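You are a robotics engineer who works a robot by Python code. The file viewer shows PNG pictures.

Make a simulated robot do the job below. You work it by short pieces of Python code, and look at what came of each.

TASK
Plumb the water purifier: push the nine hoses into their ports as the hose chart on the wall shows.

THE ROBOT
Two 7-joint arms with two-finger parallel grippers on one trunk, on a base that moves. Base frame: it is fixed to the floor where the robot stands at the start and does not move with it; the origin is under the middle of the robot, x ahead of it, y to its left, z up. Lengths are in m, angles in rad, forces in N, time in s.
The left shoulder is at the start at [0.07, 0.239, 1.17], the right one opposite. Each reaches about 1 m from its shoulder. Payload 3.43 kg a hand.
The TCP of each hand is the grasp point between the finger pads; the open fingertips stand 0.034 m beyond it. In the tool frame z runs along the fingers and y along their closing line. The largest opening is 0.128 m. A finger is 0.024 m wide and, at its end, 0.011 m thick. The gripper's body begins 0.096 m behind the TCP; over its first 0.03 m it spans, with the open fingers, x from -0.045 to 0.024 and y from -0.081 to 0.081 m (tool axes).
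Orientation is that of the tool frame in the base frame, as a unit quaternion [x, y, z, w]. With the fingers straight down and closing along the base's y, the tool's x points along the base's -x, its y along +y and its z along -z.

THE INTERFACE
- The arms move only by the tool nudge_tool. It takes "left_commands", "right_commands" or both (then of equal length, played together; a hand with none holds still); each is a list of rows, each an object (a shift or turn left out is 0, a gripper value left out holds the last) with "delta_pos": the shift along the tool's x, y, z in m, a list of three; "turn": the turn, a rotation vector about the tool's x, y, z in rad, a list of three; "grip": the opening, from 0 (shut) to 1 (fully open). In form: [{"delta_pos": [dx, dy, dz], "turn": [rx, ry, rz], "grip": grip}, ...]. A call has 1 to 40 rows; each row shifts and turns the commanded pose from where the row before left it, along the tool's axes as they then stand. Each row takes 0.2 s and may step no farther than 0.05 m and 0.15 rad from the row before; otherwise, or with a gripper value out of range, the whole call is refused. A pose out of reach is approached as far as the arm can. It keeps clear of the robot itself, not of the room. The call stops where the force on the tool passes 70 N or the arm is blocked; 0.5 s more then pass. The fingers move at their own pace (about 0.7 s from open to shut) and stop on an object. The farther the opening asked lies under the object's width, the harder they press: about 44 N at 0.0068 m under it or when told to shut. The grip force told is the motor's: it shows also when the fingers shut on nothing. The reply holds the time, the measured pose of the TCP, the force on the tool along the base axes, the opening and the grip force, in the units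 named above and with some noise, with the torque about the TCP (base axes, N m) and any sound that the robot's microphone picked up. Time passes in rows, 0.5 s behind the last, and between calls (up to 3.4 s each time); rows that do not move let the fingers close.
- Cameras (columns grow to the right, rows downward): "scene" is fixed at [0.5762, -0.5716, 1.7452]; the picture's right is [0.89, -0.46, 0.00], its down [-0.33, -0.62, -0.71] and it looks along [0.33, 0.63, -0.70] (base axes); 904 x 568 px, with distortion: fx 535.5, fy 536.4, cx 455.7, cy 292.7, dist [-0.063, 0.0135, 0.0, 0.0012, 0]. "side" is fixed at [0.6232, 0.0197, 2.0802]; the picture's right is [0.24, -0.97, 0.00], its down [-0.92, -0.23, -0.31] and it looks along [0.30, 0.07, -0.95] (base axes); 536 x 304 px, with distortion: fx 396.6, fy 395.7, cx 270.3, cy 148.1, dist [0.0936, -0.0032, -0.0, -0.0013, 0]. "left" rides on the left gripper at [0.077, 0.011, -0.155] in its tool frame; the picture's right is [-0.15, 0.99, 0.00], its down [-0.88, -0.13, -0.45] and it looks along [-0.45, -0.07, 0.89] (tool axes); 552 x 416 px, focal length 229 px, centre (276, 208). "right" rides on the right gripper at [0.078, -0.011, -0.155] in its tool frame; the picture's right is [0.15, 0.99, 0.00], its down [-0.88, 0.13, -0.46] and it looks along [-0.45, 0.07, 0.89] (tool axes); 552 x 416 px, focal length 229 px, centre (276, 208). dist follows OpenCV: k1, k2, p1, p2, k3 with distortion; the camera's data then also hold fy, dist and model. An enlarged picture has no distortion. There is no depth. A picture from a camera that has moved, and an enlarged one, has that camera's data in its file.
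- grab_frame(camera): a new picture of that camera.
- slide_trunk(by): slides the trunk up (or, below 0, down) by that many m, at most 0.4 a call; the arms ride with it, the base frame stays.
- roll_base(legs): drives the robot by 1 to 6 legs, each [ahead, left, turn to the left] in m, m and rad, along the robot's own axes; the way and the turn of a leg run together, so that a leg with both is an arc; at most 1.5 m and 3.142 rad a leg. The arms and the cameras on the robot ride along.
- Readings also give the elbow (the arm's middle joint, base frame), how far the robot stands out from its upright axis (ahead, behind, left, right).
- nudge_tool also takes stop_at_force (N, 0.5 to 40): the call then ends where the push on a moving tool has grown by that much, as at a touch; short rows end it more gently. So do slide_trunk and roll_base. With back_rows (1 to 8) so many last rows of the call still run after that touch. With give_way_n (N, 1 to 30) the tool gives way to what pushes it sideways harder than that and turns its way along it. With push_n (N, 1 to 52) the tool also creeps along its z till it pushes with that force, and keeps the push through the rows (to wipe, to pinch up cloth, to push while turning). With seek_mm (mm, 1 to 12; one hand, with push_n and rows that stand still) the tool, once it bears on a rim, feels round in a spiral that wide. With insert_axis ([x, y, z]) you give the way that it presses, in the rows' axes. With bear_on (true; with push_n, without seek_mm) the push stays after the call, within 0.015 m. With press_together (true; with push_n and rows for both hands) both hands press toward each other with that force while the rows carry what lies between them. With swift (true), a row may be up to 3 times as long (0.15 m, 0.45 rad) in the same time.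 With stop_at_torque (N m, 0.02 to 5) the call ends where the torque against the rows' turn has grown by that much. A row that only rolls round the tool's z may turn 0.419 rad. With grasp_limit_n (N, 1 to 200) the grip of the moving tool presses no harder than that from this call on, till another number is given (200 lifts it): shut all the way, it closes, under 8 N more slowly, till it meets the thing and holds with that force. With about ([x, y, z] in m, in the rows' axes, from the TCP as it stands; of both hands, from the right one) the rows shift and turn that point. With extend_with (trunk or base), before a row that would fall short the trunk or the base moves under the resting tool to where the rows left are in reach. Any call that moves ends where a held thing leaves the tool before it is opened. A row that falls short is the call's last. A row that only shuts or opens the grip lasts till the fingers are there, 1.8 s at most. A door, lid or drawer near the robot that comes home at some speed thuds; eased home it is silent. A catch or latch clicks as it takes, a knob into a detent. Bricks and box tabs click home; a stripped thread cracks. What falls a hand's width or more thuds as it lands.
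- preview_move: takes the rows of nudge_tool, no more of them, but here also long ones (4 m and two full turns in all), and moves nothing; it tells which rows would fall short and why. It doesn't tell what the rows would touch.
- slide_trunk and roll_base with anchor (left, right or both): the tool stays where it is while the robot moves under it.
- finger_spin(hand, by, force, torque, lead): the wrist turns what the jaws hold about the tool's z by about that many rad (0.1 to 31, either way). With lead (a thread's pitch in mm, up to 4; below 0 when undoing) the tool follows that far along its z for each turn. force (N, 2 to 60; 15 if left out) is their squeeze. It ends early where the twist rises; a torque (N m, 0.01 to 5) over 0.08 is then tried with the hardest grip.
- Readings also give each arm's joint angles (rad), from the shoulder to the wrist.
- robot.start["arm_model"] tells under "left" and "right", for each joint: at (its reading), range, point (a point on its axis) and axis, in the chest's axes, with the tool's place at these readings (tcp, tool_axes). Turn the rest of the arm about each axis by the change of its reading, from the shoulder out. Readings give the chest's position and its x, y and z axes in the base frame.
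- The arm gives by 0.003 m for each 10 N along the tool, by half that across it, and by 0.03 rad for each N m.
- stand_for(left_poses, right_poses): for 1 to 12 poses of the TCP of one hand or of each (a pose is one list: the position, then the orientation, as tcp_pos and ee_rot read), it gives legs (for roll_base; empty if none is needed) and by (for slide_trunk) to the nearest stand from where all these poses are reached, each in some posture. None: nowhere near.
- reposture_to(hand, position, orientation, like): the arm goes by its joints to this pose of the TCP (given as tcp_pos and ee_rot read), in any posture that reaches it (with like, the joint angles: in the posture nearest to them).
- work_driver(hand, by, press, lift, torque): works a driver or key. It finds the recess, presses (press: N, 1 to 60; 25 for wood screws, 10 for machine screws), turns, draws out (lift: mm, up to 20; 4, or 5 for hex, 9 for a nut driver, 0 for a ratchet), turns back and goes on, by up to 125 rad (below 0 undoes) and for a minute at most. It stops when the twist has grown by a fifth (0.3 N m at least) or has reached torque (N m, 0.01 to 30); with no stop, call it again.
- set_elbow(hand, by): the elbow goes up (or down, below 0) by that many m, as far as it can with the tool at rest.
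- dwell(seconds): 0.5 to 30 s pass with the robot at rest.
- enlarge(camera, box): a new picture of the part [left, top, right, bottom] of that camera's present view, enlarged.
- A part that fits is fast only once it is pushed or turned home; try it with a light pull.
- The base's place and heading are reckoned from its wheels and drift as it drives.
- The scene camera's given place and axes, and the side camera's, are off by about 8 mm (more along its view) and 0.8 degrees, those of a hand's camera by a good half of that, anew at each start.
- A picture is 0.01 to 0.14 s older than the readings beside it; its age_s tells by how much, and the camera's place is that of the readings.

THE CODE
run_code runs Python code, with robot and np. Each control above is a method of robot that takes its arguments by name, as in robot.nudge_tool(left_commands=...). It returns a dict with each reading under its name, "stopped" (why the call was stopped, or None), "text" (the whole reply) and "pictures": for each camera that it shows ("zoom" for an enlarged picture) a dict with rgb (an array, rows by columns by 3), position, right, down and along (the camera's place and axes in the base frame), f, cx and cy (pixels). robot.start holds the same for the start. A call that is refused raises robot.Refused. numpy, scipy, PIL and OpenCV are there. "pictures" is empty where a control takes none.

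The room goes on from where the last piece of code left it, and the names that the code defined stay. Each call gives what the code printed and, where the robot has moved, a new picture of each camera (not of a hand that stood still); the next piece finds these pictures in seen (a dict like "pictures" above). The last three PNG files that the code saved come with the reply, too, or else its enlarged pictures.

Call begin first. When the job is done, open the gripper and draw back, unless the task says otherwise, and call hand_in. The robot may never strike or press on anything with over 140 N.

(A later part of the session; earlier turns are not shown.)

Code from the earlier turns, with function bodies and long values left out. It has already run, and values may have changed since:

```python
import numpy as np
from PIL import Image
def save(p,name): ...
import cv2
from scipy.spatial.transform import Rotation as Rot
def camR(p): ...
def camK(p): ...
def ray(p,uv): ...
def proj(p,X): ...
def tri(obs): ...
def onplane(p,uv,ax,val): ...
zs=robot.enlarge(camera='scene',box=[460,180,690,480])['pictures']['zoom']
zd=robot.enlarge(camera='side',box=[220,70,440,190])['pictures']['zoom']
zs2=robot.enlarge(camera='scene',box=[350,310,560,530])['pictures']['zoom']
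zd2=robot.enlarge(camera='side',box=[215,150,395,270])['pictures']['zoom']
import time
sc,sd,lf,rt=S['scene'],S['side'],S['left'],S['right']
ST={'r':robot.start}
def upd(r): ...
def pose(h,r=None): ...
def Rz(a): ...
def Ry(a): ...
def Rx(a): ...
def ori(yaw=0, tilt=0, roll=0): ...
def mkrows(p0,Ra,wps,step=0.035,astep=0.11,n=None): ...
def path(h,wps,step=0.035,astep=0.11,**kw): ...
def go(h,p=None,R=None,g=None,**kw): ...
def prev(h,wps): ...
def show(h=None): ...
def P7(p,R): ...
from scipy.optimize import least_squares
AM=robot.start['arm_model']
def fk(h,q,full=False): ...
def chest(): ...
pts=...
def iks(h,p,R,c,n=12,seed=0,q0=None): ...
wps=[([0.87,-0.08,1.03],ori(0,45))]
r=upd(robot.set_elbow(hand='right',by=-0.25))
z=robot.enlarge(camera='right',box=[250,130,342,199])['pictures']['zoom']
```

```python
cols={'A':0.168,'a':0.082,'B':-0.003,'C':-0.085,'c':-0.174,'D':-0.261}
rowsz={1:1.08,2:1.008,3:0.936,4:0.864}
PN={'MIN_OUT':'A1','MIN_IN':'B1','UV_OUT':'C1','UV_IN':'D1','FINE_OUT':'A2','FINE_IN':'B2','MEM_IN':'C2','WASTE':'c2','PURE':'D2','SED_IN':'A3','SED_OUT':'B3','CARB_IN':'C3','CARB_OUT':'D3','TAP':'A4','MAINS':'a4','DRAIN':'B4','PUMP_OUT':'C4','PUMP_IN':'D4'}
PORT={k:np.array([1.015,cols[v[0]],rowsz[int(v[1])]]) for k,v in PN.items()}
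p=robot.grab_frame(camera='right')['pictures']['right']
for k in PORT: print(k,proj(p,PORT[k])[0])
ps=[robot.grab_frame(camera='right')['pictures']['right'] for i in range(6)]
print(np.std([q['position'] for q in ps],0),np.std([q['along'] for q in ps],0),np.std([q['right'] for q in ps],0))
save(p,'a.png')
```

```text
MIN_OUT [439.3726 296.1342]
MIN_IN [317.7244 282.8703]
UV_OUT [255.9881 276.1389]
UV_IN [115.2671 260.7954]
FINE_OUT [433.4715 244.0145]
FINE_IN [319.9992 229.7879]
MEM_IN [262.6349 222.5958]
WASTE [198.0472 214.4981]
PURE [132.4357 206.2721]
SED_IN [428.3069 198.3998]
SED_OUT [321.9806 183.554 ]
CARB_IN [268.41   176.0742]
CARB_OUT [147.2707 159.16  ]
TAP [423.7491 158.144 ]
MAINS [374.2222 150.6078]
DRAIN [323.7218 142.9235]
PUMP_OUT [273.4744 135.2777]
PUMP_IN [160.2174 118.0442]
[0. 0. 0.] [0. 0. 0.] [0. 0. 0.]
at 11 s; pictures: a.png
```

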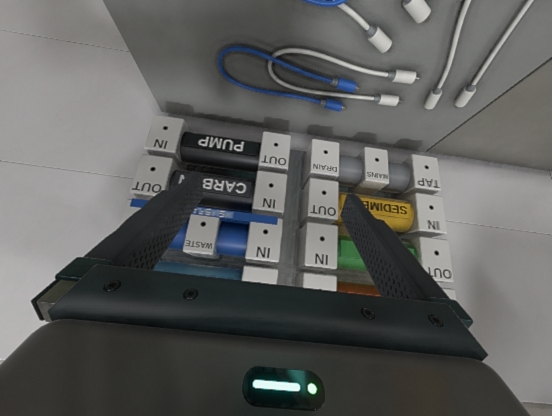

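```python
for k in PORT: PORT[k]+=np.array([0,0.003,0.013])
def zoom(cam,uv,w=92):
    W,H={'scene':(904,568),'side':(536,304)}.get(cam,(552,416))
    h=w*H/W
    l=int(round(min(max(uv[0]-w/2,0),W-w))); t=int(round(min(max(uv[1]-h/2,0),H-h-1)))
    return robot.enlarge(camera=cam,box=[l,t,l+int(w),t+int(round(h))])['pictures']['zoom']
def findhole(z,X,tol=0.012):
    g=cv2.cvtColor(np.asarray(z['rgb']).astype(np.uint8),cv2.COLOR_RGB2GRAY).astype(float)
    uv=proj(z,X)[0]; dep=(X-z['position'])@z['along']; s=z['f']/dep
    if not(5<uv[0]<g.shape[1]-5 and 5<uv[1]<g.shape[0]-5): return None
    gs=cv2.GaussianBlur(g,(0,0),1.0)
    best=None
    n,lab,stt,cen=cv2.connectedComponentsWithStats((gs<65).astype(np.uint8))
    for i in range(1,n):
        a=stt[i,4]; rr=np.sqrt(a/np.pi)/s
        if not(0.0018<rr<0.0048): continue
        d=np.linalg.norm(cen[i]-uv)/s
        if d>tol: continue
        m=(lab==i).astype(np.uint8); cs,_=cv2.findContours(m,cv2.RETR_EXTERNAL,cv2.CHAIN_APPROX_NONE)
        if len(cs[0])<8: continue
        (cx,cy),(a1,a2),an=cv2.fitEllipse(cs[0])
        fill=a/(np.pi*(a1+1)*(a2+1)/4)
        if not(0.92<fill<1.08) or min(a1,a2)/max(a1,a2)<0.35: continue
        k=int(max(3,0.003*s)); ring=cv2.dilate(m,np.ones((2*k+1,2*k+1),np.uint8))-cv2.dilate(m,np.ones((k+1,k+1),np.uint8))
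        if np.percentile(g[ring>0],5)<70: continue
        if best is None or d<best[0]: best=(d,cen[i].copy(),max(a1,a2)/s)
    return best
def nopix(z): return {k:v for k,v in z.items() if k!='rgb'}
OBS=[]
def collect(cam,tol=0.012):
    p=robot.grab_frame(camera=cam)['pictures'][cam]; W,H=p['rgb'].shape[1],p['rgb'].shape[0]; got=[]
    vid=len(set(o[1] for o in OBS))
    for k,X in PORT.items():
        if (X-p['position'])@p['along']<0.05: continue
        uv=proj(p,X)[0]
        if not(8<uv[0]<W-8 and 8<uv[1]<(290 if cam in('left','right') else H-8)): continue
        z=zoom(cam,uv,w={'scene':150,'side':90}.get(cam,92)); b=findhole(z,X,tol)
        if b: OBS.append((cam,vid,k,nopix(z),b[1])); got.append((k,round(b[0]*1000,1),round(b[2]*1000,1)))
    print(cam,vid,got)
t0=time.time()
collect('right'); print(time.time()-t0)
upd(robot.set_elbow(hand='right',by=0.15))
for p,R in [([0.90,0.06,0.98],ori(0,45)),([0.90,-0.2,0.98],ori(0,45)),([0.88,-0.15,1.1],ori(30,60)),([0.88,0.0,1.1],ori(-25,60)),([0.88,-0.1,1.12],ori(0,70,30)),([0.88,-0.05,1.12],ori(0,60,-30))]:
    t=prev('right',[(p,R)])
    if 'every row' not in t: print(t); continue
    go('right',p,R); upd(robot.dwell(seconds=0.6)); collect('right')
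show('right'); print(time.time()-t0)
save(robot.grab_frame(camera='right')['pictures']['right'],'a.png')
```

```text
right 0 [('FINE_OUT', np.float64(0.3), np.float64(6.9)), ('FINE_IN', np.float64(0.8), np.float64(6.3)), ('MEM_IN', np.float64(2.6), np.float64(6.4)), ('WASTE', np.float64(6.6), np.float64(6.5)), ('SED_IN', np.float64(1.6), np.float64(6.7)), ('SED_OUT', np.float64(1.6), np.float64(6.4)), ('CARB_IN', np.float64(2.9), np.float64(6.3)), ('CARB_OUT', np.float64(8.8), np.float64(6.9)), ('TAP', np.float64(3.2), np.float64(6.3)), ('MAINS', np.float64(3.3), np.float64(6.2)), ('DRAIN', np.float64(3.1), np.float64(6.2)), ('PUMP_OUT', np.float64(4.0), np.float64(6.3)), ('PUMP_IN', np.float64(9.1), np.float64(6.7))]
6.326771020889282
right 1 [('FINE_OUT', np.float64(1.1), np.float64(6.8)), ('FINE_IN', np.float64(1.3), np.float64(6.8)), ('WASTE', np.float64(7.5), np.float64(7.6)), ('SED_OUT', np.float64(1.2), np.float64(6.6)), ('TAP', np.float64(2.9), np.float64(6.4)), ('MAINS', np.float64(2.8), np.float64(6.3)), ('DRAIN', np.float64(2.3), np.float64(6.4)), ('PUMP_OUT', np.float64(3.4), np.float64(6.7)), ('PUMP_IN', np.float64(9.5), np.float64(7.4))]
right 2 [('MEM_IN', np.float64(3.6), np.float64(6.6)), ('WASTE', np.float64(7.3), np.float64(6.5)), ('PURE', np.float64(9.4), np.float64(6.7)), ('SED_IN', np.float64(3.2), np.float64(7.1)), ('SED_OUT', np.float64(2.4), np.float64(6.8)), ('CARB_OUT', np.float64(9.3), np.float64(6.6)), ('TAP', np.float64(4.3), np.float64(6.9)), ('MAINS', np.float64(4.2), np.float64(6.7)), ('DRAIN', np.float64(3.5), np.float64(6.4)), ('PUMP_OUT', np.float64(4.6), np.float64(6.4)), ('PUMP_IN', np.float64(9.6), np.float64(6.4))]
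right 3 [('MIN_IN', np.float64(5.1), np.float64(5.9)), ('UV_OUT', np.float64(6.6), np.float64(5.9)), ('FINE_OUT', np.float64(5.0), np.float64(5.8)), ('FINE_IN', np.float64(4.9), np.float64(6.3)), ('MEM_IN', np.float64(6.5), np.float64(6.3)), ('WASTE', np.float64(10.9), np.float64(6.7)), ('SED_IN', np.float64(5.6), np.float64(5.9)), ('SED_OUT', np.float64(5.5), np.float64(6.2)), ('CARB_IN', np.float64(7.2), np.float64(6.4)), ('TAP', np.float64(6.7), np.float64(5.9)), ('MAINS', np.float64(7.1), np.float64(6.0)), ('DRAIN', np.float64(6.8), np.float64(6.4)), ('PUMP_OUT', np.float64(8.5), np.float64(6.8))]
right 4 [('MIN_OUT', np.float64(2.8), np.float64(8.2)), ('MIN_IN', np.float64(3.4), np.float64(6.2)), ('UV_OUT', np.float64(3.2), np.float64(5.9)), ('FINE_OUT', np.float64(1.5), np.float64(8.1)), ('FINE_IN', np.float64(2.0), np.float64(6.6)), ('MEM_IN', np.float64(1.7), np.float64(6.3)), ('WASTE', np.float64(3.7), np.float64(6.2)), ('PURE', np.float64(5.0), np.float64(5.9)), ('SED_IN', np.float64(0.9), np.float64(8.2)), ('SED_OUT', np.float64(1.3), np.float64(6.8)), ('CARB_IN', np.float64(0.3), np.float64(6.5)), ('CARB_OUT', np.float64(4.7), np.float64(6.4)), ('TAP', np.float64(1.7), np.float64(8.4)), ('MAINS', np.float64(1.6), np.float64(7.8)), ('DRAIN', np.float64(2.0), np.float64(7.0)), ('PUMP_OUT', np.float64(1.4), np.float64(6.8)), ('PUMP_IN', np.float64(4.8), np.float64(6.6))]
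right 5 [('MIN_OUT', np.float64(1.8), np.float64(6.6)), ('MIN_IN', np.float64(2.3), np.float64(6.1)), ('UV_OUT', np.float64(2.3), np.float64(6.4)), ('FINE_OUT', np.float64(1.0), np.float64(6.9)), ('FINE_IN', np.float64(1.2), np.float64(6.8)), ('MEM_IN', np.float64(1.0), np.float64(6.6)), ('WASTE', np.float64(3.6), np.float64(6.6)), ('PURE', np.float64(4.9), np.float64(6.8)), ('SED_OUT', np.float64(0.8), np.float64(6.8)), ('CARB_IN', np.float64(0.5), np.float64(6.9)), ('CARB_OUT', np.float64(5.0), np.float64(6.9)), ('PUMP_IN', np.float64(5.6), np.float64(7.1))]
right 6 [('MIN_IN', np.float64(3.0), np.float64(6.2)), ('UV_OUT', np.float64(4.5), np.float64(6.4)), ('UV_IN', np.float64(9.8), np.float64(6.5)), ('FINE_OUT', np.float64(3.6), np.float64(6.3)), ('FINE_IN', np.float64(3.0), np.float64(6.3)), ('MEM_IN', np.float64(4.5), np.float64(6.4)), ('WASTE', np.float64(8.1), np.float64(6.4)), ('PURE', np.float64(9.8), np.float64(6.5)), ('SED_IN', np.float64(4.3), np.float64(6.2)), ('SED_OUT', np.float64(3.7), np.float64(6.3)), ('CARB_IN', np.float64(5.0), np.float64(6.4)), ('CARB_OUT', np.float64(10.1), np.float64(6.6)), ('TAP', np.float64(5.3), np.float64(6.1)), ('MAINS', np.float64(5.4), np.float64(6.1)), ('DRAIN', np.float64(4.8), np.float64(6.2)), ('PUMP_OUT', np.float64(5.9), np.float64(6.3))]
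right p [ 0.8797 -0.0485  1.1203] z [ 0.8689 -0.2476 -0.4286] y [-0.0022  0.864  -0.5035] F [-0.6, -0.1, 0.2] w 0.1278 gf 0.0 elb [0.6741, -0.249, 1.446] q [2.33, -0.161, -2.093, 2.005, -1.925, 1.517, -1.309]
53.26821231842041
at 29 s; pictures: scene, right, side, a.png
```

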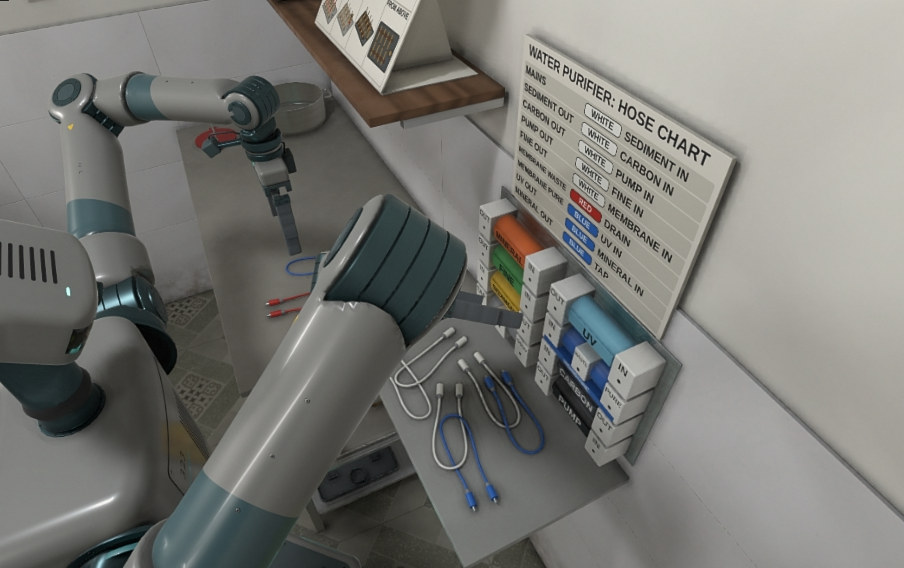

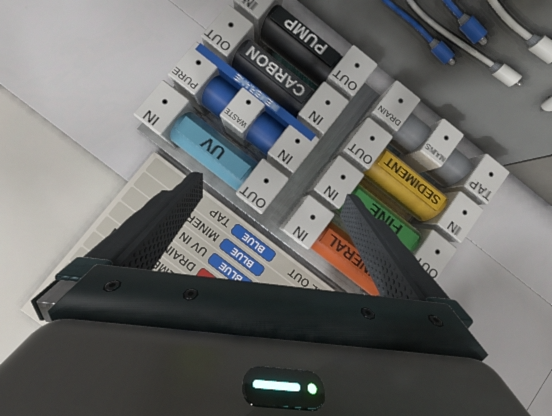

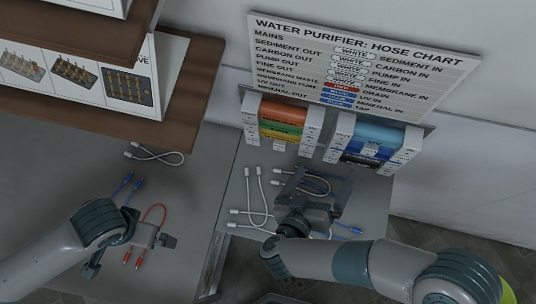

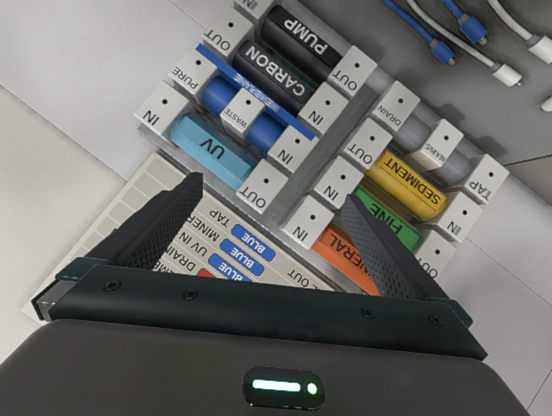

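```python
go('right',[0.85,-0.06,1.30],ori(0,70)); upd(robot.dwell(seconds=0.6)); collect('right')
z=robot.enlarge(camera='right',box=[130,60,440,293])['pictures']['zoom']; Image.fromarray(np.asarray(z['rgb'])[::-1,::-1].astype(np.uint8)).resize((1104,832),Image.LANCZOS).save('a.png')
wps=[([0.82,-0.3,1.15],ori(0,50)),([0.72,-0.55,1.0],ori(0,40))]
print(prev('right',wps)); path('right',wps); show()
```

```text
right 7 [('MIN_OUT', np.float64(4.6), np.float64(6.7)), ('MIN_IN', np.float64(4.0), np.float64(6.6)), ('UV_OUT', np.float64(5.1), np.float64(6.7)), ('UV_IN', np.float64(10.0), np.float64(7.0)), ('FINE_OUT', np.float64(4.3), np.float64(6.8))]
right hand would fall short: row 3, 4 (row 3: joint 4 at its end (1 is at the shoulder); short by 0.152 m and 0.087 rad; the last pose is in reach with the trunk moved by -0.1 m; with extend_with the robot looks for a place from which the rows are in reach)
>> right hand out of reach, approached as far as the arm can: row 10 (row 10: joint 4 at its end (1 is at the shoulder); short by 0.034 m and 0.017 rad)
left p [0.6492 0.3309 1.1227] z [-0.006  0.002 -1.   ] y [-0.002  1.     0.002] F [-0.6, -0.2, -0.2] w 0.1279 gf 0.1 elb [0.3797, 0.5341, 1.3241] q [0.079, 1.913, 0.3, 2.255, 2.072, -1.635, 0.74]
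right p [ 0.8204 -0.2989  1.1502] z [ 0.7638  0.0027 -0.6455] y [-0.0027  1.      0.001 ] F [0.7, 0.2, 0.4] w 0.1278 gf 0.1 elb [0.5903, -0.6198, 1.4073] q [2.423, 0.759, -2.054, 2.512, -1.993, 1.293, -1.326]
at 35 s; pictures: scene, right, side, a.png
```

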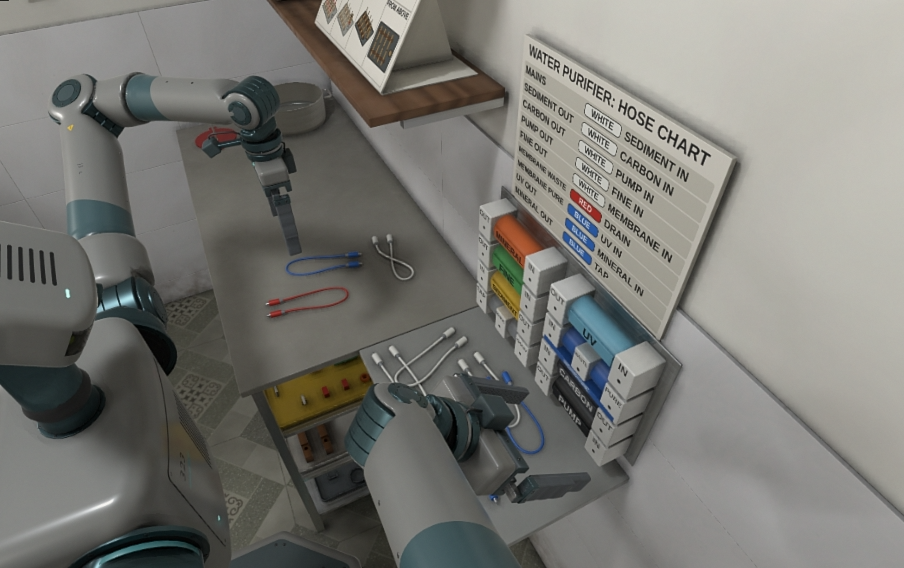

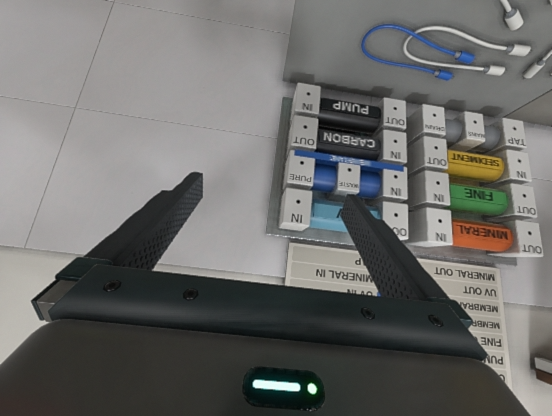

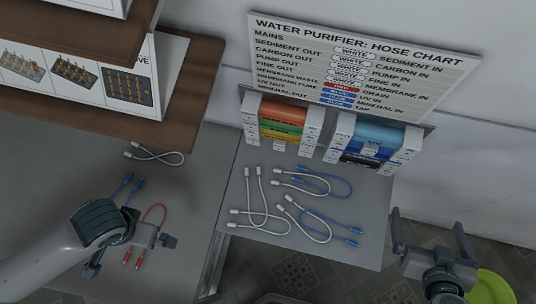

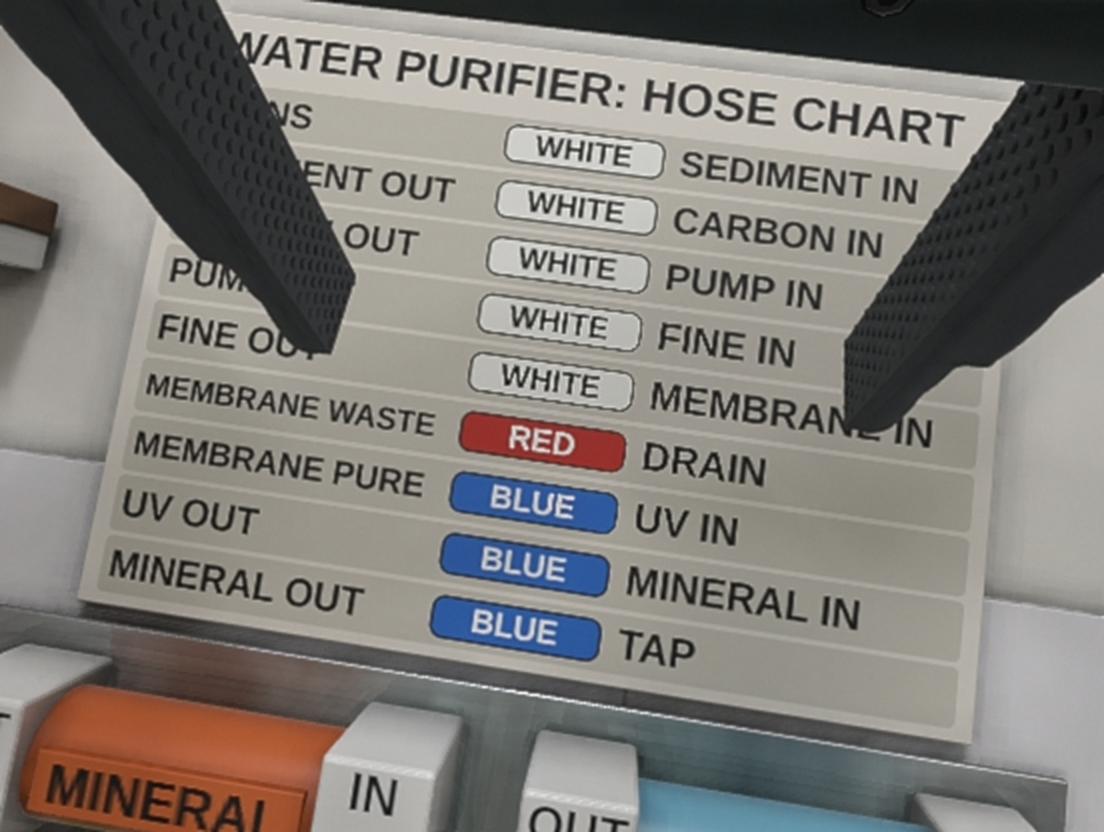

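```python
def safe(h,wps,**kw):
    t=prev(h,wps)
    if 'every row is in reach' not in t:
        print('NOT MOVED:',t); raise RuntimeError('reach')
    return path(h,wps,**kw)
collect('right')
safe('right',[([0.88,-0.45,1.08],ori(0,40)),([0.82,-0.62,1.0],ori(0,30))]); show('right')
safe('left',[([0.80,0.15,1.02],ori(0,30)),([0.89,0.06,1.0],ori(0,45))]); show('left')
collect('left')
```

```text
right 8 [('MIN_OUT', np.float64(2.0), np.float64(6.5)), ('MIN_IN', np.float64(2.2), np.float64(6.2)), ('UV_OUT', np.float64(3.2), np.float64(6.1)), ('UV_IN', np.float64(8.5), np.float64(6.2)), ('FINE_OUT', np.float64(1.7), np.float64(6.5)), ('FINE_IN', np.float64(1.3), np.float64(6.2)), ('MEM_IN', np.float64(2.8), np.float64(6.3)), ('WASTE', np.float64(6.5), np.float64(6.1)), ('PURE', np.float64(8.4), np.float64(6.2)), ('SED_IN', np.float64(2.6), np.float64(6.4)), ('SED_OUT', np.float64(2.3), np.float64(6.2)), ('CARB_IN', np.float64(3.5), np.float64(6.1)), ('CARB_OUT', np.float64(8.9), np.float64(6.1)), ('TAP', np.float64(3.9), np.float64(6.4)), ('MAINS', np.float64(4.0), np.float64(5.9)), ('DRAIN', np.float64(3.6), np.float64(6.0)), ('PUMP_OUT', np.float64(4.7), np.float64(6.2)), ('PUMP_IN', np.float64(9.6), np.float64(6.2))]
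right p [ 0.8187 -0.62    1.0002] z [ 0.5003  0.001  -0.8659] y [-0.0039  1.     -0.001 ] F [-0.2, 0.0, -0.7] w 0.1278 gf 0.1 elb [0.3974, -0.774, 1.18] q [2.241, 1.552, -2.147, 2.124, -1.806, 1.204, -2.527]
left p [0.89   0.0613 0.998 ] z [ 0.7075  0.0011 -0.7068] y [0.0011 1.     0.0026] F [0.9, 0.5, 0.6] w 0.1279 gf 0.0 elb [0.6882, 0.3466, 1.3436] q [-1.023, 2.562, 0.878, 2.344, 0.798, -1.187, 1.995]
left 9 [('FINE_OUT', np.float64(10.6), np.float64(7.0)), ('FINE_IN', np.float64(7.6), np.float64(6.7)), ('PURE', np.float64(9.8), np.float64(7.0)), ('SED_OUT', np.float64(7.8), np.float64(6.4)), ('CARB_OUT', np.float64(9.4), np.float64(6.9)), ('TAP', np.float64(11.6), np.float64(6.7)), ('MAINS', np.float64(9.9), np.float64(6.5)), ('DRAIN', np.float64(8.1), np.float64(6.3)), ('PUMP_OUT', np.float64(7.8), np.float64(6.4)), ('PUMP_IN', np.float64(9.1), np.float64(6.6))]
at 42 s; pictures: scene, right, left, side, 213_zoom.png, 214_zoom.png, 215_zoom.png
```

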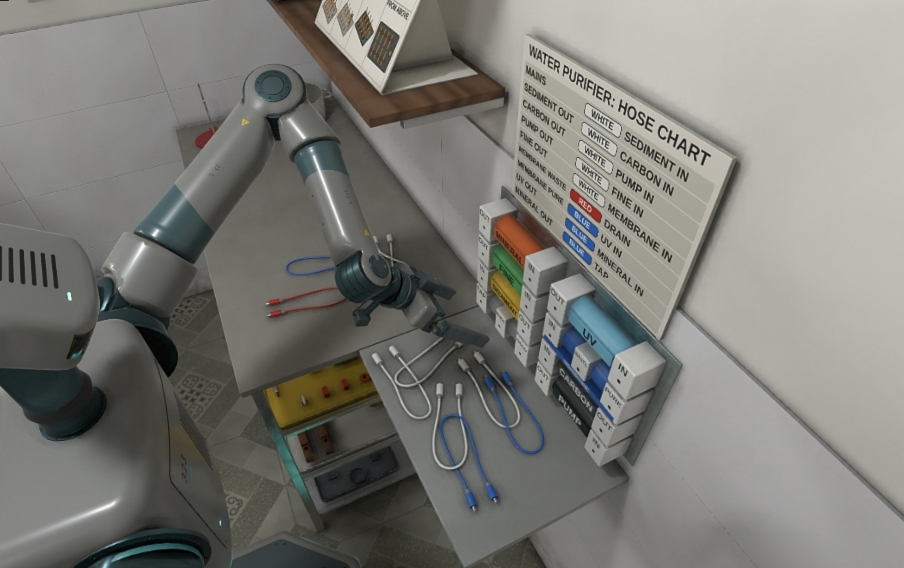

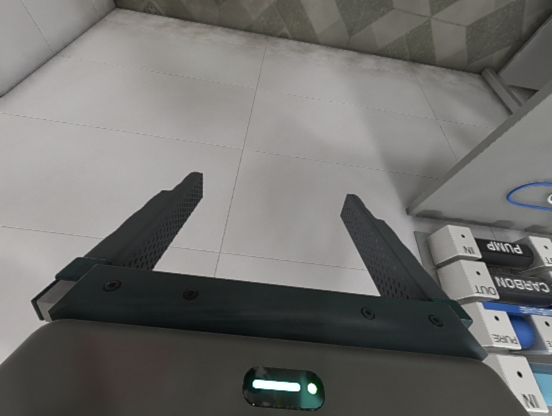

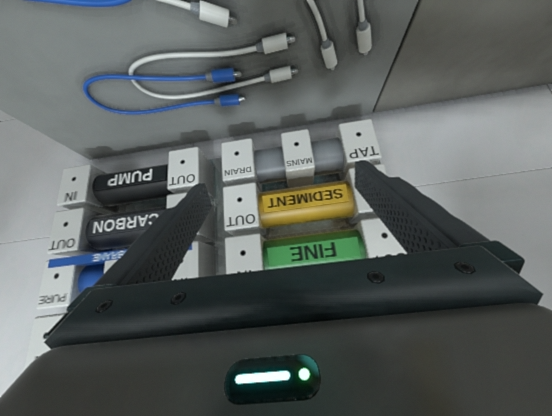

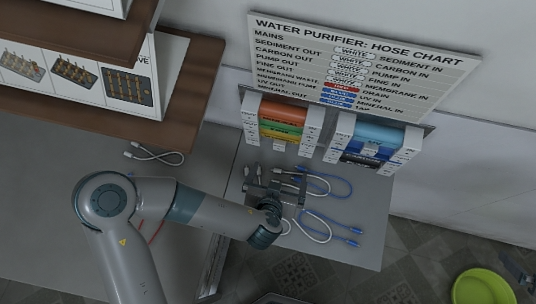

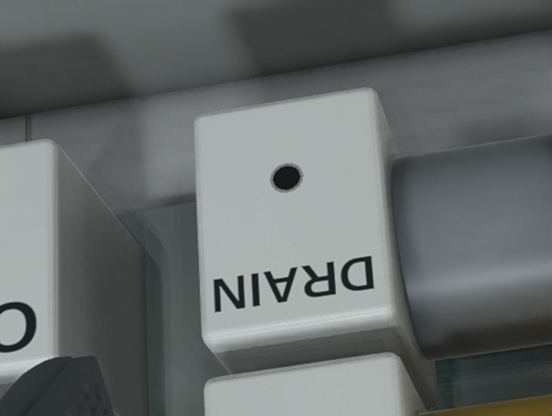

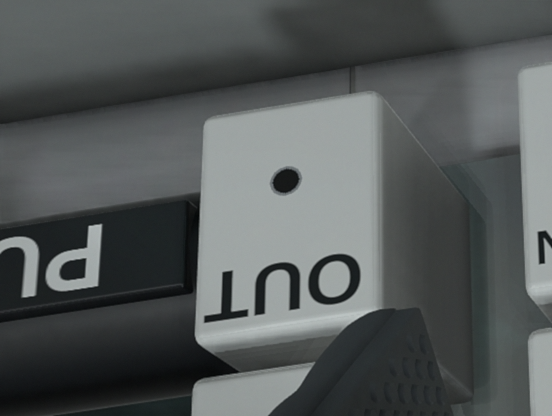

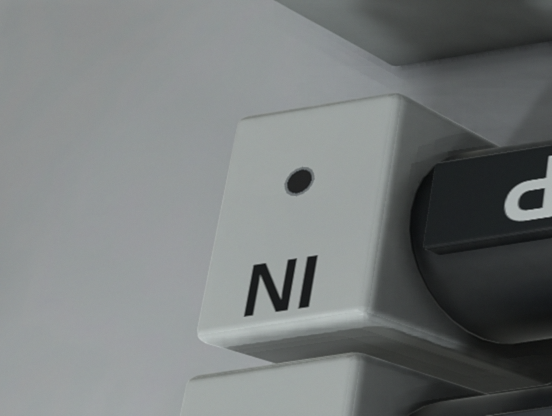

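```python
CAL={c:np.zeros(6) for c in ('left','right','scene','side')}
def cor(p,cam,d=None):
    d=CAL[cam] if d is None else d
    R=camR(p); R2=R@Rot.from_rotvec(d[3:6]).as_matrix()
    q=dict(p); q['position']=np.array(p['position'])+R@d[:3]; q['right'],q['down'],q['along']=R2.T; q['cam']=cam
    return q
def pj(p,X):
    Y=(np.atleast_2d(X)-p['position'])@camR(p); return np.c_[Y[:,0]/Y[:,2]*p['f']+p['cx'],Y[:,1]/Y[:,2]*p['f']+p['cy']],Y[:,2]
def BA(cams,verbose=True):
    names=list(PORT); obs=[o for o in OBS if o[0] in cams]
    def unp(x): return {c:x[6*i:6*i+6] for i,c in enumerate(cams)},{k:x[6*len(cams)+3*i:6*len(cams)+3*i+3] for i,k in enumerate(names)}
    def f(x):
        C,P=unp(x); res=[]
        for cam,vid,k,z,uv in obs:
            q=cor(z,cam,C[cam]); u,d=pj(q,P[k]); res+=list((u[0]-uv)*d[0]/z['f']*1000)
        for c in cams: res+=list(C[c][:3]/0.005*0.3)+list(C[c][3:]/0.01*0.3)
        return np.array(res)
    x0=np.concatenate([CAL[c] for c in cams]+[PORT[k] for k in names])
    s=least_squares(f,x0,loss='soft_l1',f_scale=0.5,x_scale=0.001)
    C,P=unp(s.x); res=s.fun[:2*len(obs)].reshape(-1,2)
    for v in sorted(set(o[1] for o in obs)):
        m=np.array([o[1]==v for o in obs]); print(v,[o[0] for o in obs if o[1]==v][0],m.sum(),'mean',res[m].mean(0).round(2),'sd',res[m].std(0).round(2))
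    for c in cams: CAL[c]=C[c].copy(); print(c,C[c])
    for k in names: PORT[k]=P[k].copy()
    if verbose:
        for k in names: print(k,PORT[k])
BA(['right'])
c,Rc=chest()
for q in iks('left',*pose('left'),c,n=30):
    print(q.round(2),(fk('left',q,True)[2][3]+c).round(2))
```

```text
0 right 13 mean [ 0.62 -0.77] sd [0.34 0.12]
1 right 9 mean [-0.28 -0.26] sd [0.13 0.05]
2 right 11 mean [-0.49  0.4 ] sd [0.08 0.11]
3 right 13 mean [-0.83  0.36] sd [0.11 0.11]
4 right 17 mean [-0.29  0.87] sd [0.32 0.23]
5 right 12 mean [ 0.73 -0.19] sd [0.15 0.25]
6 right 16 mean [ 0.89 -0.03] sd [0.16 0.13]
7 right 5 mean [-1.09 -0.27] sd [0.34 0.13]
8 right 18 mean [ 0.04 -0.21] sd [0.15 0.13]
right [ 0.001  -0.0044 -0.0044 -0.0009  0.0031 -0.0021]
MIN_OUT [1.0066 0.1719 1.0874]
MIN_IN [1.008  0.002  1.0872]
UV_OUT [ 1.0087 -0.078   1.0871]
UV_IN [ 1.0094 -0.2483  1.0875]
FINE_OUT [1.0063 0.1717 1.0177]
FINE_IN [1.0079 0.0019 1.0174]
MEM_IN [ 1.0082 -0.0781  1.0172]
WASTE [ 1.0092 -0.1631  1.017 ]
PURE [ 1.01   -0.2484  1.0167]
SED_IN [1.0057 0.1713 0.9479]
SED_OUT [1.0077 0.002  0.9474]
CARB_IN [ 1.0083 -0.0782  0.9474]
CARB_OUT [ 1.0098 -0.2483  0.9469]
TAP [1.006  0.1716 0.8781]
MAINS [1.0069 0.087  0.8777]
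DRAIN [1.0077 0.0023 0.8774]
PUMP_OUT [ 1.0085 -0.0777  0.8771]
PUMP_IN [ 1.0106 -0.2481  0.8764]
[ 0.99  0.58 -0.86  2.33  0.57 -1.95  1.11] [0.68 0.34 0.98]
[-1.09  2.52  0.96  2.33  0.8  -1.23  1.93] [0.69 0.36 1.32]
[ 1.78  0.73 -1.85  2.33 -2.34  1.44 -1.42] [0.69 0.39 1.23]
[ 1.22  0.7  -1.16  2.33  0.69 -1.79  1.34] [0.69 0.38 1.06]
[ 1.    0.58 -0.87  2.33 -2.56  1.95 -2.01] [0.68 0.35 0.99]
[ 0.98  0.57 -0.85  2.33  0.57 -1.96  1.11] [0.68 0.34 0.98]
[ 0.99  0.58 -0.86  2.33 -2.56  1.95 -2.02] [0.68 0.34 0.99]
[-1.1   2.51  0.96  2.33 -2.34  1.24 -1.22] [0.69 0.36 1.32]
[ 0.99  0.58 -0.86  2.33  0.58 -1.95  1.12] [0.68 0.35 0.99]
[ 1.02  0.6  -0.9   2.33  0.6  -1.93  1.15] [0.68 0.35 1.  ]
[ 1.    0.59 -0.87  2.33  0.58 -1.94  1.13] [0.68 0.35 0.99]
[-1.1   2.51  0.97  2.33  0.8  -1.24  1.92] [0.69 0.36 1.32]
[ 1.    0.59 -0.87  2.33  0.58 -1.94  1.13] [0.68 0.35 0.99]
[-1.1   2.51  0.96  2.33 -2.34  1.24 -1.22] [0.69 0.36 1.32]
[ 1.52  0.75 -1.52  2.33  0.77 -1.61  1.55] [0.7  0.4  1.15]
at 42 s; pictures: none, as the robot has not moved
```

```python
safe('left',[([0.78,0.15,1.03],ori(0,25)),([0.60,0.34,1.0],ori(0,0))]); show('left')
e=ST['r']['left_elbow']
upd(robot.set_elbow(hand='left',by=1.17-e[2])); show('left')
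c,Rc=chest(); q0=np.array(ST['r']['left_joint angles'])
p,R=pose('left')
def ikq(h,p,R,qs,w=None):
    rg=np.array(AM[h]['range']); c,Rc=chest(); qs=np.array(qs,float); w=np.ones(7) if w is None else np.array(w)
    def f(q):
        P,RR=fk(h,q); return np.r_[(Rc@P+c-p)*3,Rot.from_matrix((Rc@RR).T@R).as_rotvec(),0.003*w*(q-qs)]
    s=least_squares(f,np.clip(qs,rg[:,0]+.03,rg[:,1]-.03),bounds=(rg[:,0]+.02,rg[:,1]-.02)); return s.x,np.linalg.norm(s.fun[:6])
def jpath(h,qa,qb,n=6):
    c,Rc=chest()
    for t in np.linspace(0,1,n):
        P,RR,pts=fk(h,qa+(qb-qa)*t,True); print('tcp',(Rc@P+c).round(3),'elb',(Rc@pts[3]+c).round(3),'z',RR[:,2].round(2))
qs=q0.copy(); d=1.8-q0[0]; qs[0]+=d; qs[2]-=d; qs[1]=1.5
q1,err=ikq('left',p,R,qs,[5,1,1,1,1,1,1]); print(q1,err); jpath('left',q0,q1)
save(robot.grab_frame(camera='side')['pictures']['side'],'a.png')
```

```text
left p [0.6015 0.341  0.9987] z [ 0.004 -0.008 -1.   ] y [ 0.004  1.    -0.008] F [-1.0, -0.3, 0.3] w 0.1279 gf 0.0 elb [0.3712, 0.5585, 1.1095] q [-0.291, 1.407, 0.668, 2.473, 1.77, -1.915, 0.855]
left p [0.6023 0.3409 0.999 ] z [ 0.004 -0.002 -1.   ] y [ 0.004  1.    -0.002] F [0.2, -0.1, 1.0] w 0.1279 gf 0.1 elb [0.3529, 0.5619, 1.1625] q [-1.051, 1.473, 1.328, 2.473, 1.758, -1.775, 0.827]
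[ 1.799   1.6616 -1.5549  2.4652  1.7497 -1.7345  0.8139] 2.21077076755468e-06
tcp [0.599 0.34  1.002] elb [0.353 0.561 1.162] z [ 0.01 -0.   -1.  ]
tcp [0.612 0.324 0.999] elb [0.377 0.56  1.16 ] z [ 0.01 -0.01 -1.  ]
tcp [0.618 0.321 1.004] elb [0.39  0.56  1.173] z [ 0.01  0.01 -1.  ]
tcp [0.617 0.329 1.009] elb [0.385 0.56  1.187] z [ 0.01  0.04 -1.  ]
tcp [0.609 0.339 1.008] elb [0.368 0.561 1.19 ] z [ 0.01  0.04 -1.  ]
tcp [0.602 0.341 0.999] elb [0.352 0.561 1.173] z [ 0.01 -0.   -1.  ]
at 48 s; pictures: scene, left, side, a.png
```

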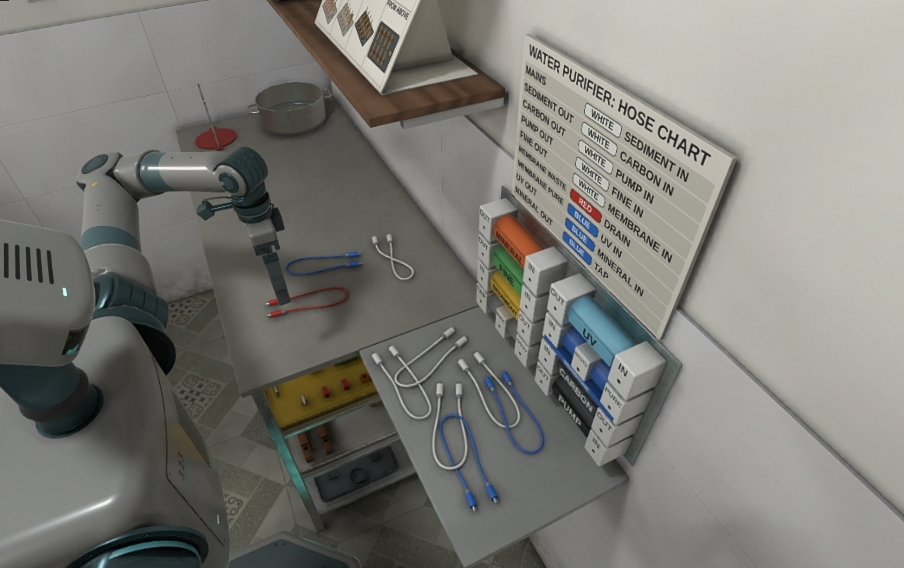

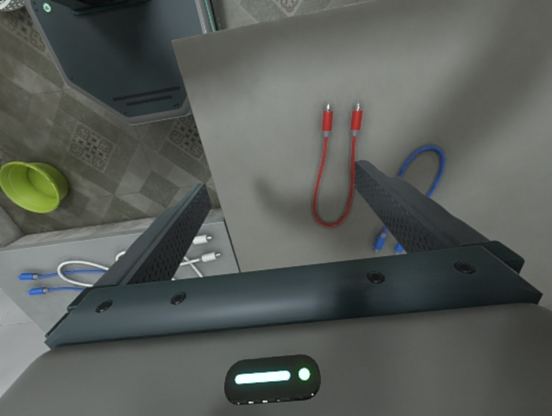

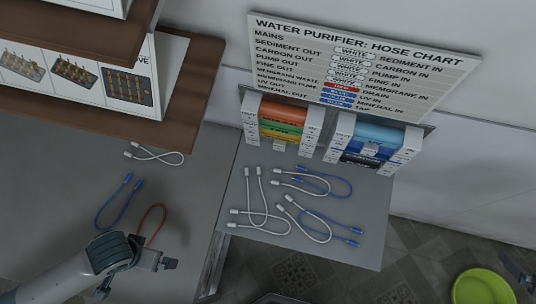

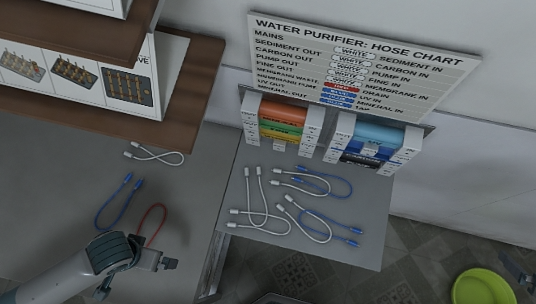

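```python
def quat(R): return [float(x) for x in Rot.from_matrix(R).as_quat()]
p=np.array([0.68,0.30,1.0]);R=ori(0,0)
q1,err=ikq('left',p,R,[1.6,1.3,-1.5,2.3,1.7,-1.7,0.8],[5,1,1,1,1,1,1]); print(q1,err); jpath('left',q0,q1)
r=upd(robot.reposture_to(hand='left',position=[float(x) for x in p],orientation=quat(R),like=[float(x) for x in q1])); show('left')
for cam in ('scene','side'):
    pp=robot.grab_frame(camera=cam)['pictures'][cam]
    print(cam,[(k,proj(pp,PORT[k])[0].round(1)) for k in ('MIN_OUT','UV_IN','TAP','PUMP_IN')])
z=robot.enlarge(camera='scene',box=[460,180,690,480])['pictures']['zoom']
im=np.asarray(z['rgb']).astype(np.uint8).copy()
for k in PORT: cv2.circle(im,tuple(int(x) for x in proj(z,PORT[k])[0]),3,(255,0,0),1)
Image.fromarray(im).save('a.png')
z=robot.enlarge(camera='side',box=[220,70,440,190])['pictures']['zoom']
im=np.asarray(z['rgb']).astype(np.uint8).copy()
for k in PORT: cv2.circle(im,tuple(int(x) for x in proj(z,PORT[k])[0]),2,(255,0,0),1)
Image.fromarray(im).save('b.png')
```

```text
[ 1.6046  1.4111 -1.3987  2.3393  1.7206 -1.7144  0.939 ] 2.629930468255549e-06
tcp [0.599 0.34  1.002] elb [0.353 0.561 1.162] z [ 0.01 -0.   -1.  ]
tcp [0.612 0.328 0.99 ] elb [0.366 0.56  1.141] z [ 0.01 -0.06 -1.  ]
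tcp [0.63  0.312 0.983] elb [0.39  0.558 1.13 ] z [ 0.  -0.1 -1. ]
tcp [0.649 0.298 0.983] elb [0.419 0.555 1.132] z [ 0.   -0.1  -0.99]
tcp [0.667 0.292 0.989] elb [0.445 0.552 1.151] z [-0.   -0.07 -1.  ]
tcp [0.68 0.3  1.  ] elb [0.458 0.549 1.183] z [ 0. -0. -1.]
left p [0.6802 0.3015 0.9999] z [-0.004 -0.002 -1.   ] y [-0.006  1.    -0.002] F [0.8, -0.8, 0.7] w 0.1279 gf 0.0 elb [0.4586, 0.5511, 1.1759] q [1.508, 1.412, -1.285, 2.344, 1.726, -1.738, 0.949]
scene [('MIN_OUT', array([473.4, 225.1])), ('UV_IN', array([609.2, 375.1])), ('TAP', array([471.1, 298.8])), ('PUMP_IN', array([585.6, 445.3]))]
side [('MIN_OUT', array([249.6, 116.2])), ('UV_IN', array([406. , 150.8])), ('TAP', array([252.9, 141.3])), ('PUMP_IN', array([383.7, 170.7]))]
at 56 s; pictures: scene, left, side, a.png, b.png
```

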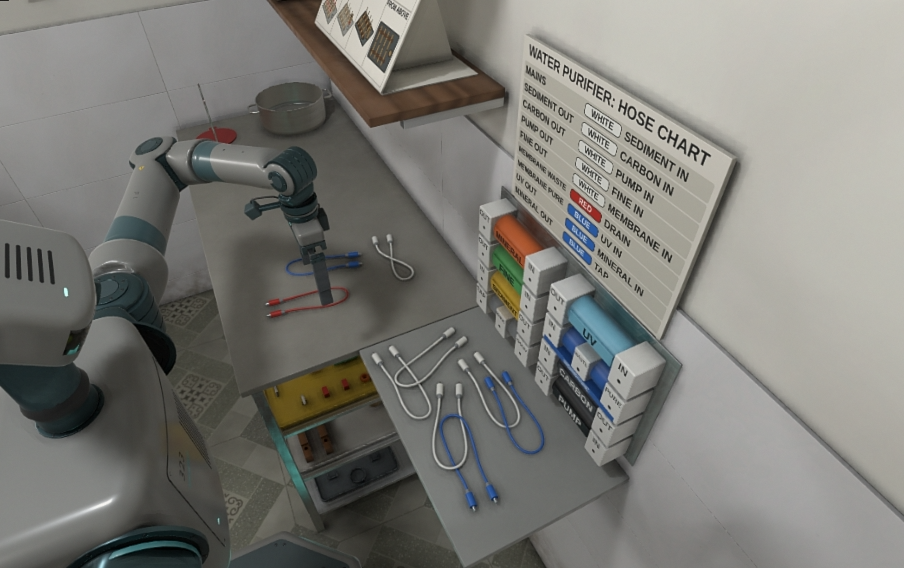

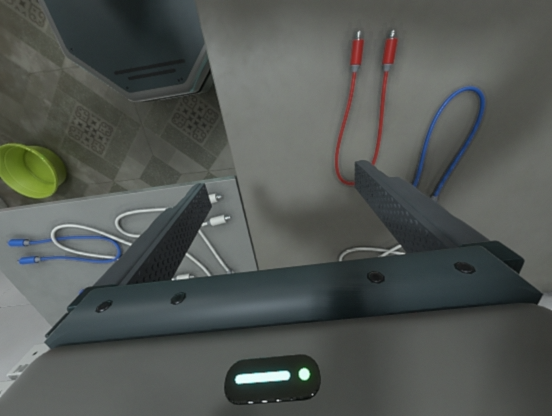

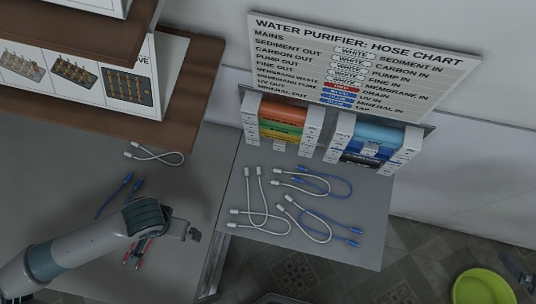

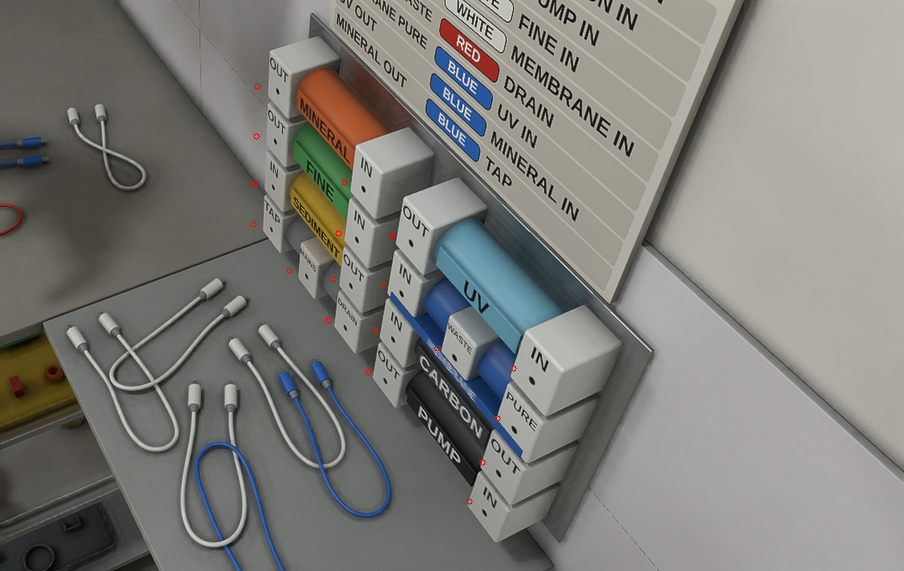

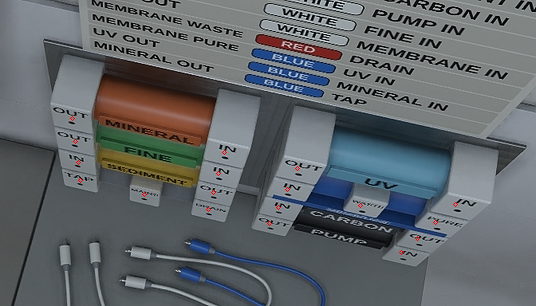

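```python
def fitcam(cam,obs):
    def f(d):
        res=[]
        for z,uv,X in obs:
            u,dep=pj(cor(z,cam,d),X); res+=list((u[0]-np.array(uv))*dep[0]/z['f']*1000)
        return np.r_[res,d[:3]/0.01*0.5,d[3:]/0.014*0.5]
    s=least_squares(f,CAL[cam],x_scale=0.001,loss='soft_l1'); CAL[cam]=s.x; print(cam,s.x,'rms mm',s.fun[:-6].std().round(2),len(obs))
fitcam('scene',[(zs,a,PORT[k]) for k,(a,b) in pts.items()])
fitcam('side',[(zd,(b[0],b[1]),PORT[k]) for k,(a,b) in pts.items()])
FIX={'scene':[],'side':[]}
for cam,w in (('scene',150),('side',90)):
    pp=cor(robot.grab_frame(camera=cam)['pictures'][cam],cam)
    for k,X in PORT.items():
        z=zoom(cam,proj(pp,X)[0],w); zc=cor(z,cam); uv=proj(zc,X)[0]
        g=cv2.GaussianBlur(cv2.cvtColor(np.asarray(z['rgb']).astype(np.uint8),cv2.COLOR_RGB2GRAY).astype(float),(0,0),1)
        rr=16 if cam=='scene' else 8
        u0,v0=int(round(uv[0])),int(round(uv[1])); sub=g[v0-rr+(0 if cam=='scene' else 3):v0+rr+1,u0-rr:u0+rr+1]
        wgt=np.clip((np.median(sub)+sub.min())/2-sub,0,None); yy,xx=np.mgrid[:sub.shape[0],:sub.shape[1]]
        cu=np.array([(wgt*xx).sum()/wgt.sum()+u0-rr,(wgt*yy).sum()/wgt.sum()+v0-rr+(0 if cam=='scene' else 3)])
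        FIX[cam].append((nopix(z),cu,X.copy(),k))
    fitcam(cam,[o[:3] for o in FIX[cam]])
scc,sdc=cor(sc,'scene'),cor(sd,'side')
print('upper shelf',tri([(scc,(369,120)),(sdc,(161,149))]),tri([(scc,(504,90)),(sdc,(227,39))]))
zs2c,zd2c=cor(zs2,'scene'),cor(zd2,'side')
for a,b in [((437,58),(119,55)),((252,124),(81,191)),((414,202),(206,148)),((514,121),(197,53)),((493,488),(390,237)),((208,103),(39,205))]:
    print(*tri([(zs2c,a),(zd2c,b)]))
z=robot.enlarge(camera='scene',box=[330,40,540,170])['pictures']['zoom']; save(z,'a.png')
z2=robot.enlarge(camera='side',box=[100,20,260,160])['pictures']['zoom']; save(z2,'b.png')
```

```text
Traceback (most recent call last):
  File "code18", line 8, in <module>
    fitcam('scene',[(zs,a,PORT[k]) for k,(a,b) in pts.items()])
                                                  ^^^^^^^^^
AttributeError: 'numpy.ndarray' object has no attribute 'items'. Did you mean: 'item'?
at 56 s; pictures: none, as the robot has not moved
```

```python
man={'MIN_OUT':((278,91),(70,126)),'MIN_IN':((364,190),(225,158)),'UV_OUT':((412,242),(300,175)),'UV_IN':((532,381),(462,214)),'TAP':((271,228),(81,187)),'DRAIN':((344,327),(207,219)),'PUMP_OUT':((387,381),(270,230)),'PUMP_IN':((486,512),(407,263)),'MAINS':((307,276),(145,200)),'WASTE':((456,355),(366,211))}
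fitcam('scene',[(zs,a,PORT[k]) for k,(a,b) in man.items()])
fitcam('side',[(zd,(b[0],b[1]),PORT[k]) for k,(a,b) in man.items()])
FIX={'scene':[],'side':[]}
for cam,w in (('scene',150),('side',90)):
    pp=cor(robot.grab_frame(camera=cam)['pictures'][cam],cam)
    for k,X in PORT.items():
        z=zoom(cam,proj(pp,X)[0],w); zc=cor(z,cam); uv=proj(zc,X)[0]
        g=cv2.GaussianBlur(cv2.cvtColor(np.asarray(z['rgb']).astype(np.uint8),cv2.COLOR_RGB2GRAY).astype(float),(0,0),1)
        rr=16 if cam=='scene' else 8
        u0,v0=int(round(uv[0])),int(round(uv[1])); sub=g[v0-rr+(0 if cam=='scene' else 3):v0+rr+1,u0-rr:u0+rr+1]
        wgt=np.clip((np.median(sub)+sub.min())/2-sub,0,None); yy,xx=np.mgrid[:sub.shape[0],:sub.shape[1]]
        cu=np.array([(wgt*xx).sum()/wgt.sum()+u0-rr,(wgt*yy).sum()/wgt.sum()+v0-rr+(0 if cam=='scene' else 3)])
        FIX[cam].append((nopix(z),cu,X.copy(),k))
    fitcam(cam,[o[:3] for o in FIX[cam]])
scc,sdc=cor(sc,'scene'),cor(sd,'side')
print('upper shelf',tri([(scc,(369,120)),(sdc,(161,149))]),tri([(scc,(504,90)),(sdc,(227,39))]))
zs2c,zd2c=cor(zs2,'scene'),cor(zd2,'side')
for a,b in [((437,58),(119,55)),((252,124),(81,191)),((414,202),(206,148)),((514,121),(197,53)),((493,488),(390,237)),((208,103),(39,205))]:
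    print(*tri([(zs2c,a),(zd2c,b)]))
z=robot.enlarge(camera='scene',box=[330,40,540,170])['pictures']['zoom']; save(z,'a.png')
z2=robot.enlarge(camera='side',box=[100,20,260,160])['pictures']['zoom']; save(z2,'b.png')
```

```text
scene [-0.0015 -0.0058  0.004  -0.0014 -0.0168 -0.0143] rms mm 0.86 10
side [ 0.0105 -0.0011  0.023   0.0059 -0.0083 -0.0051] rms mm 1.71 10
scene [ 0.0009 -0.0034  0.003   0.0008 -0.0187 -0.0165] rms mm 0.18 18
side [ 0.0101  0.0127  0.0163  0.0169 -0.0079 -0.0109] rms mm 1.05 18
upper shelf (array([0.8194, 0.2849, 1.3061]), array([0.0101, 0.0101])) (array([1.0651, 0.2218, 1.34  ]), array([0.0012, 0.0012]))
[0.9297 0.1756 0.8049] [0.0023 0.0023]
[0.7514 0.173  0.8119] [0.0025 0.0025]
[0.8419 0.0388 0.8099] [0.0015 0.0015]
[0.9575 0.0798 0.8057] [0.0018 0.0018]
[ 0.7924 -0.2015  0.8043] [0.0032 0.0032]
[0.7246 0.2187 0.804 ] [0.001 0.001]
at 56 s; pictures: a.png, b.png
```

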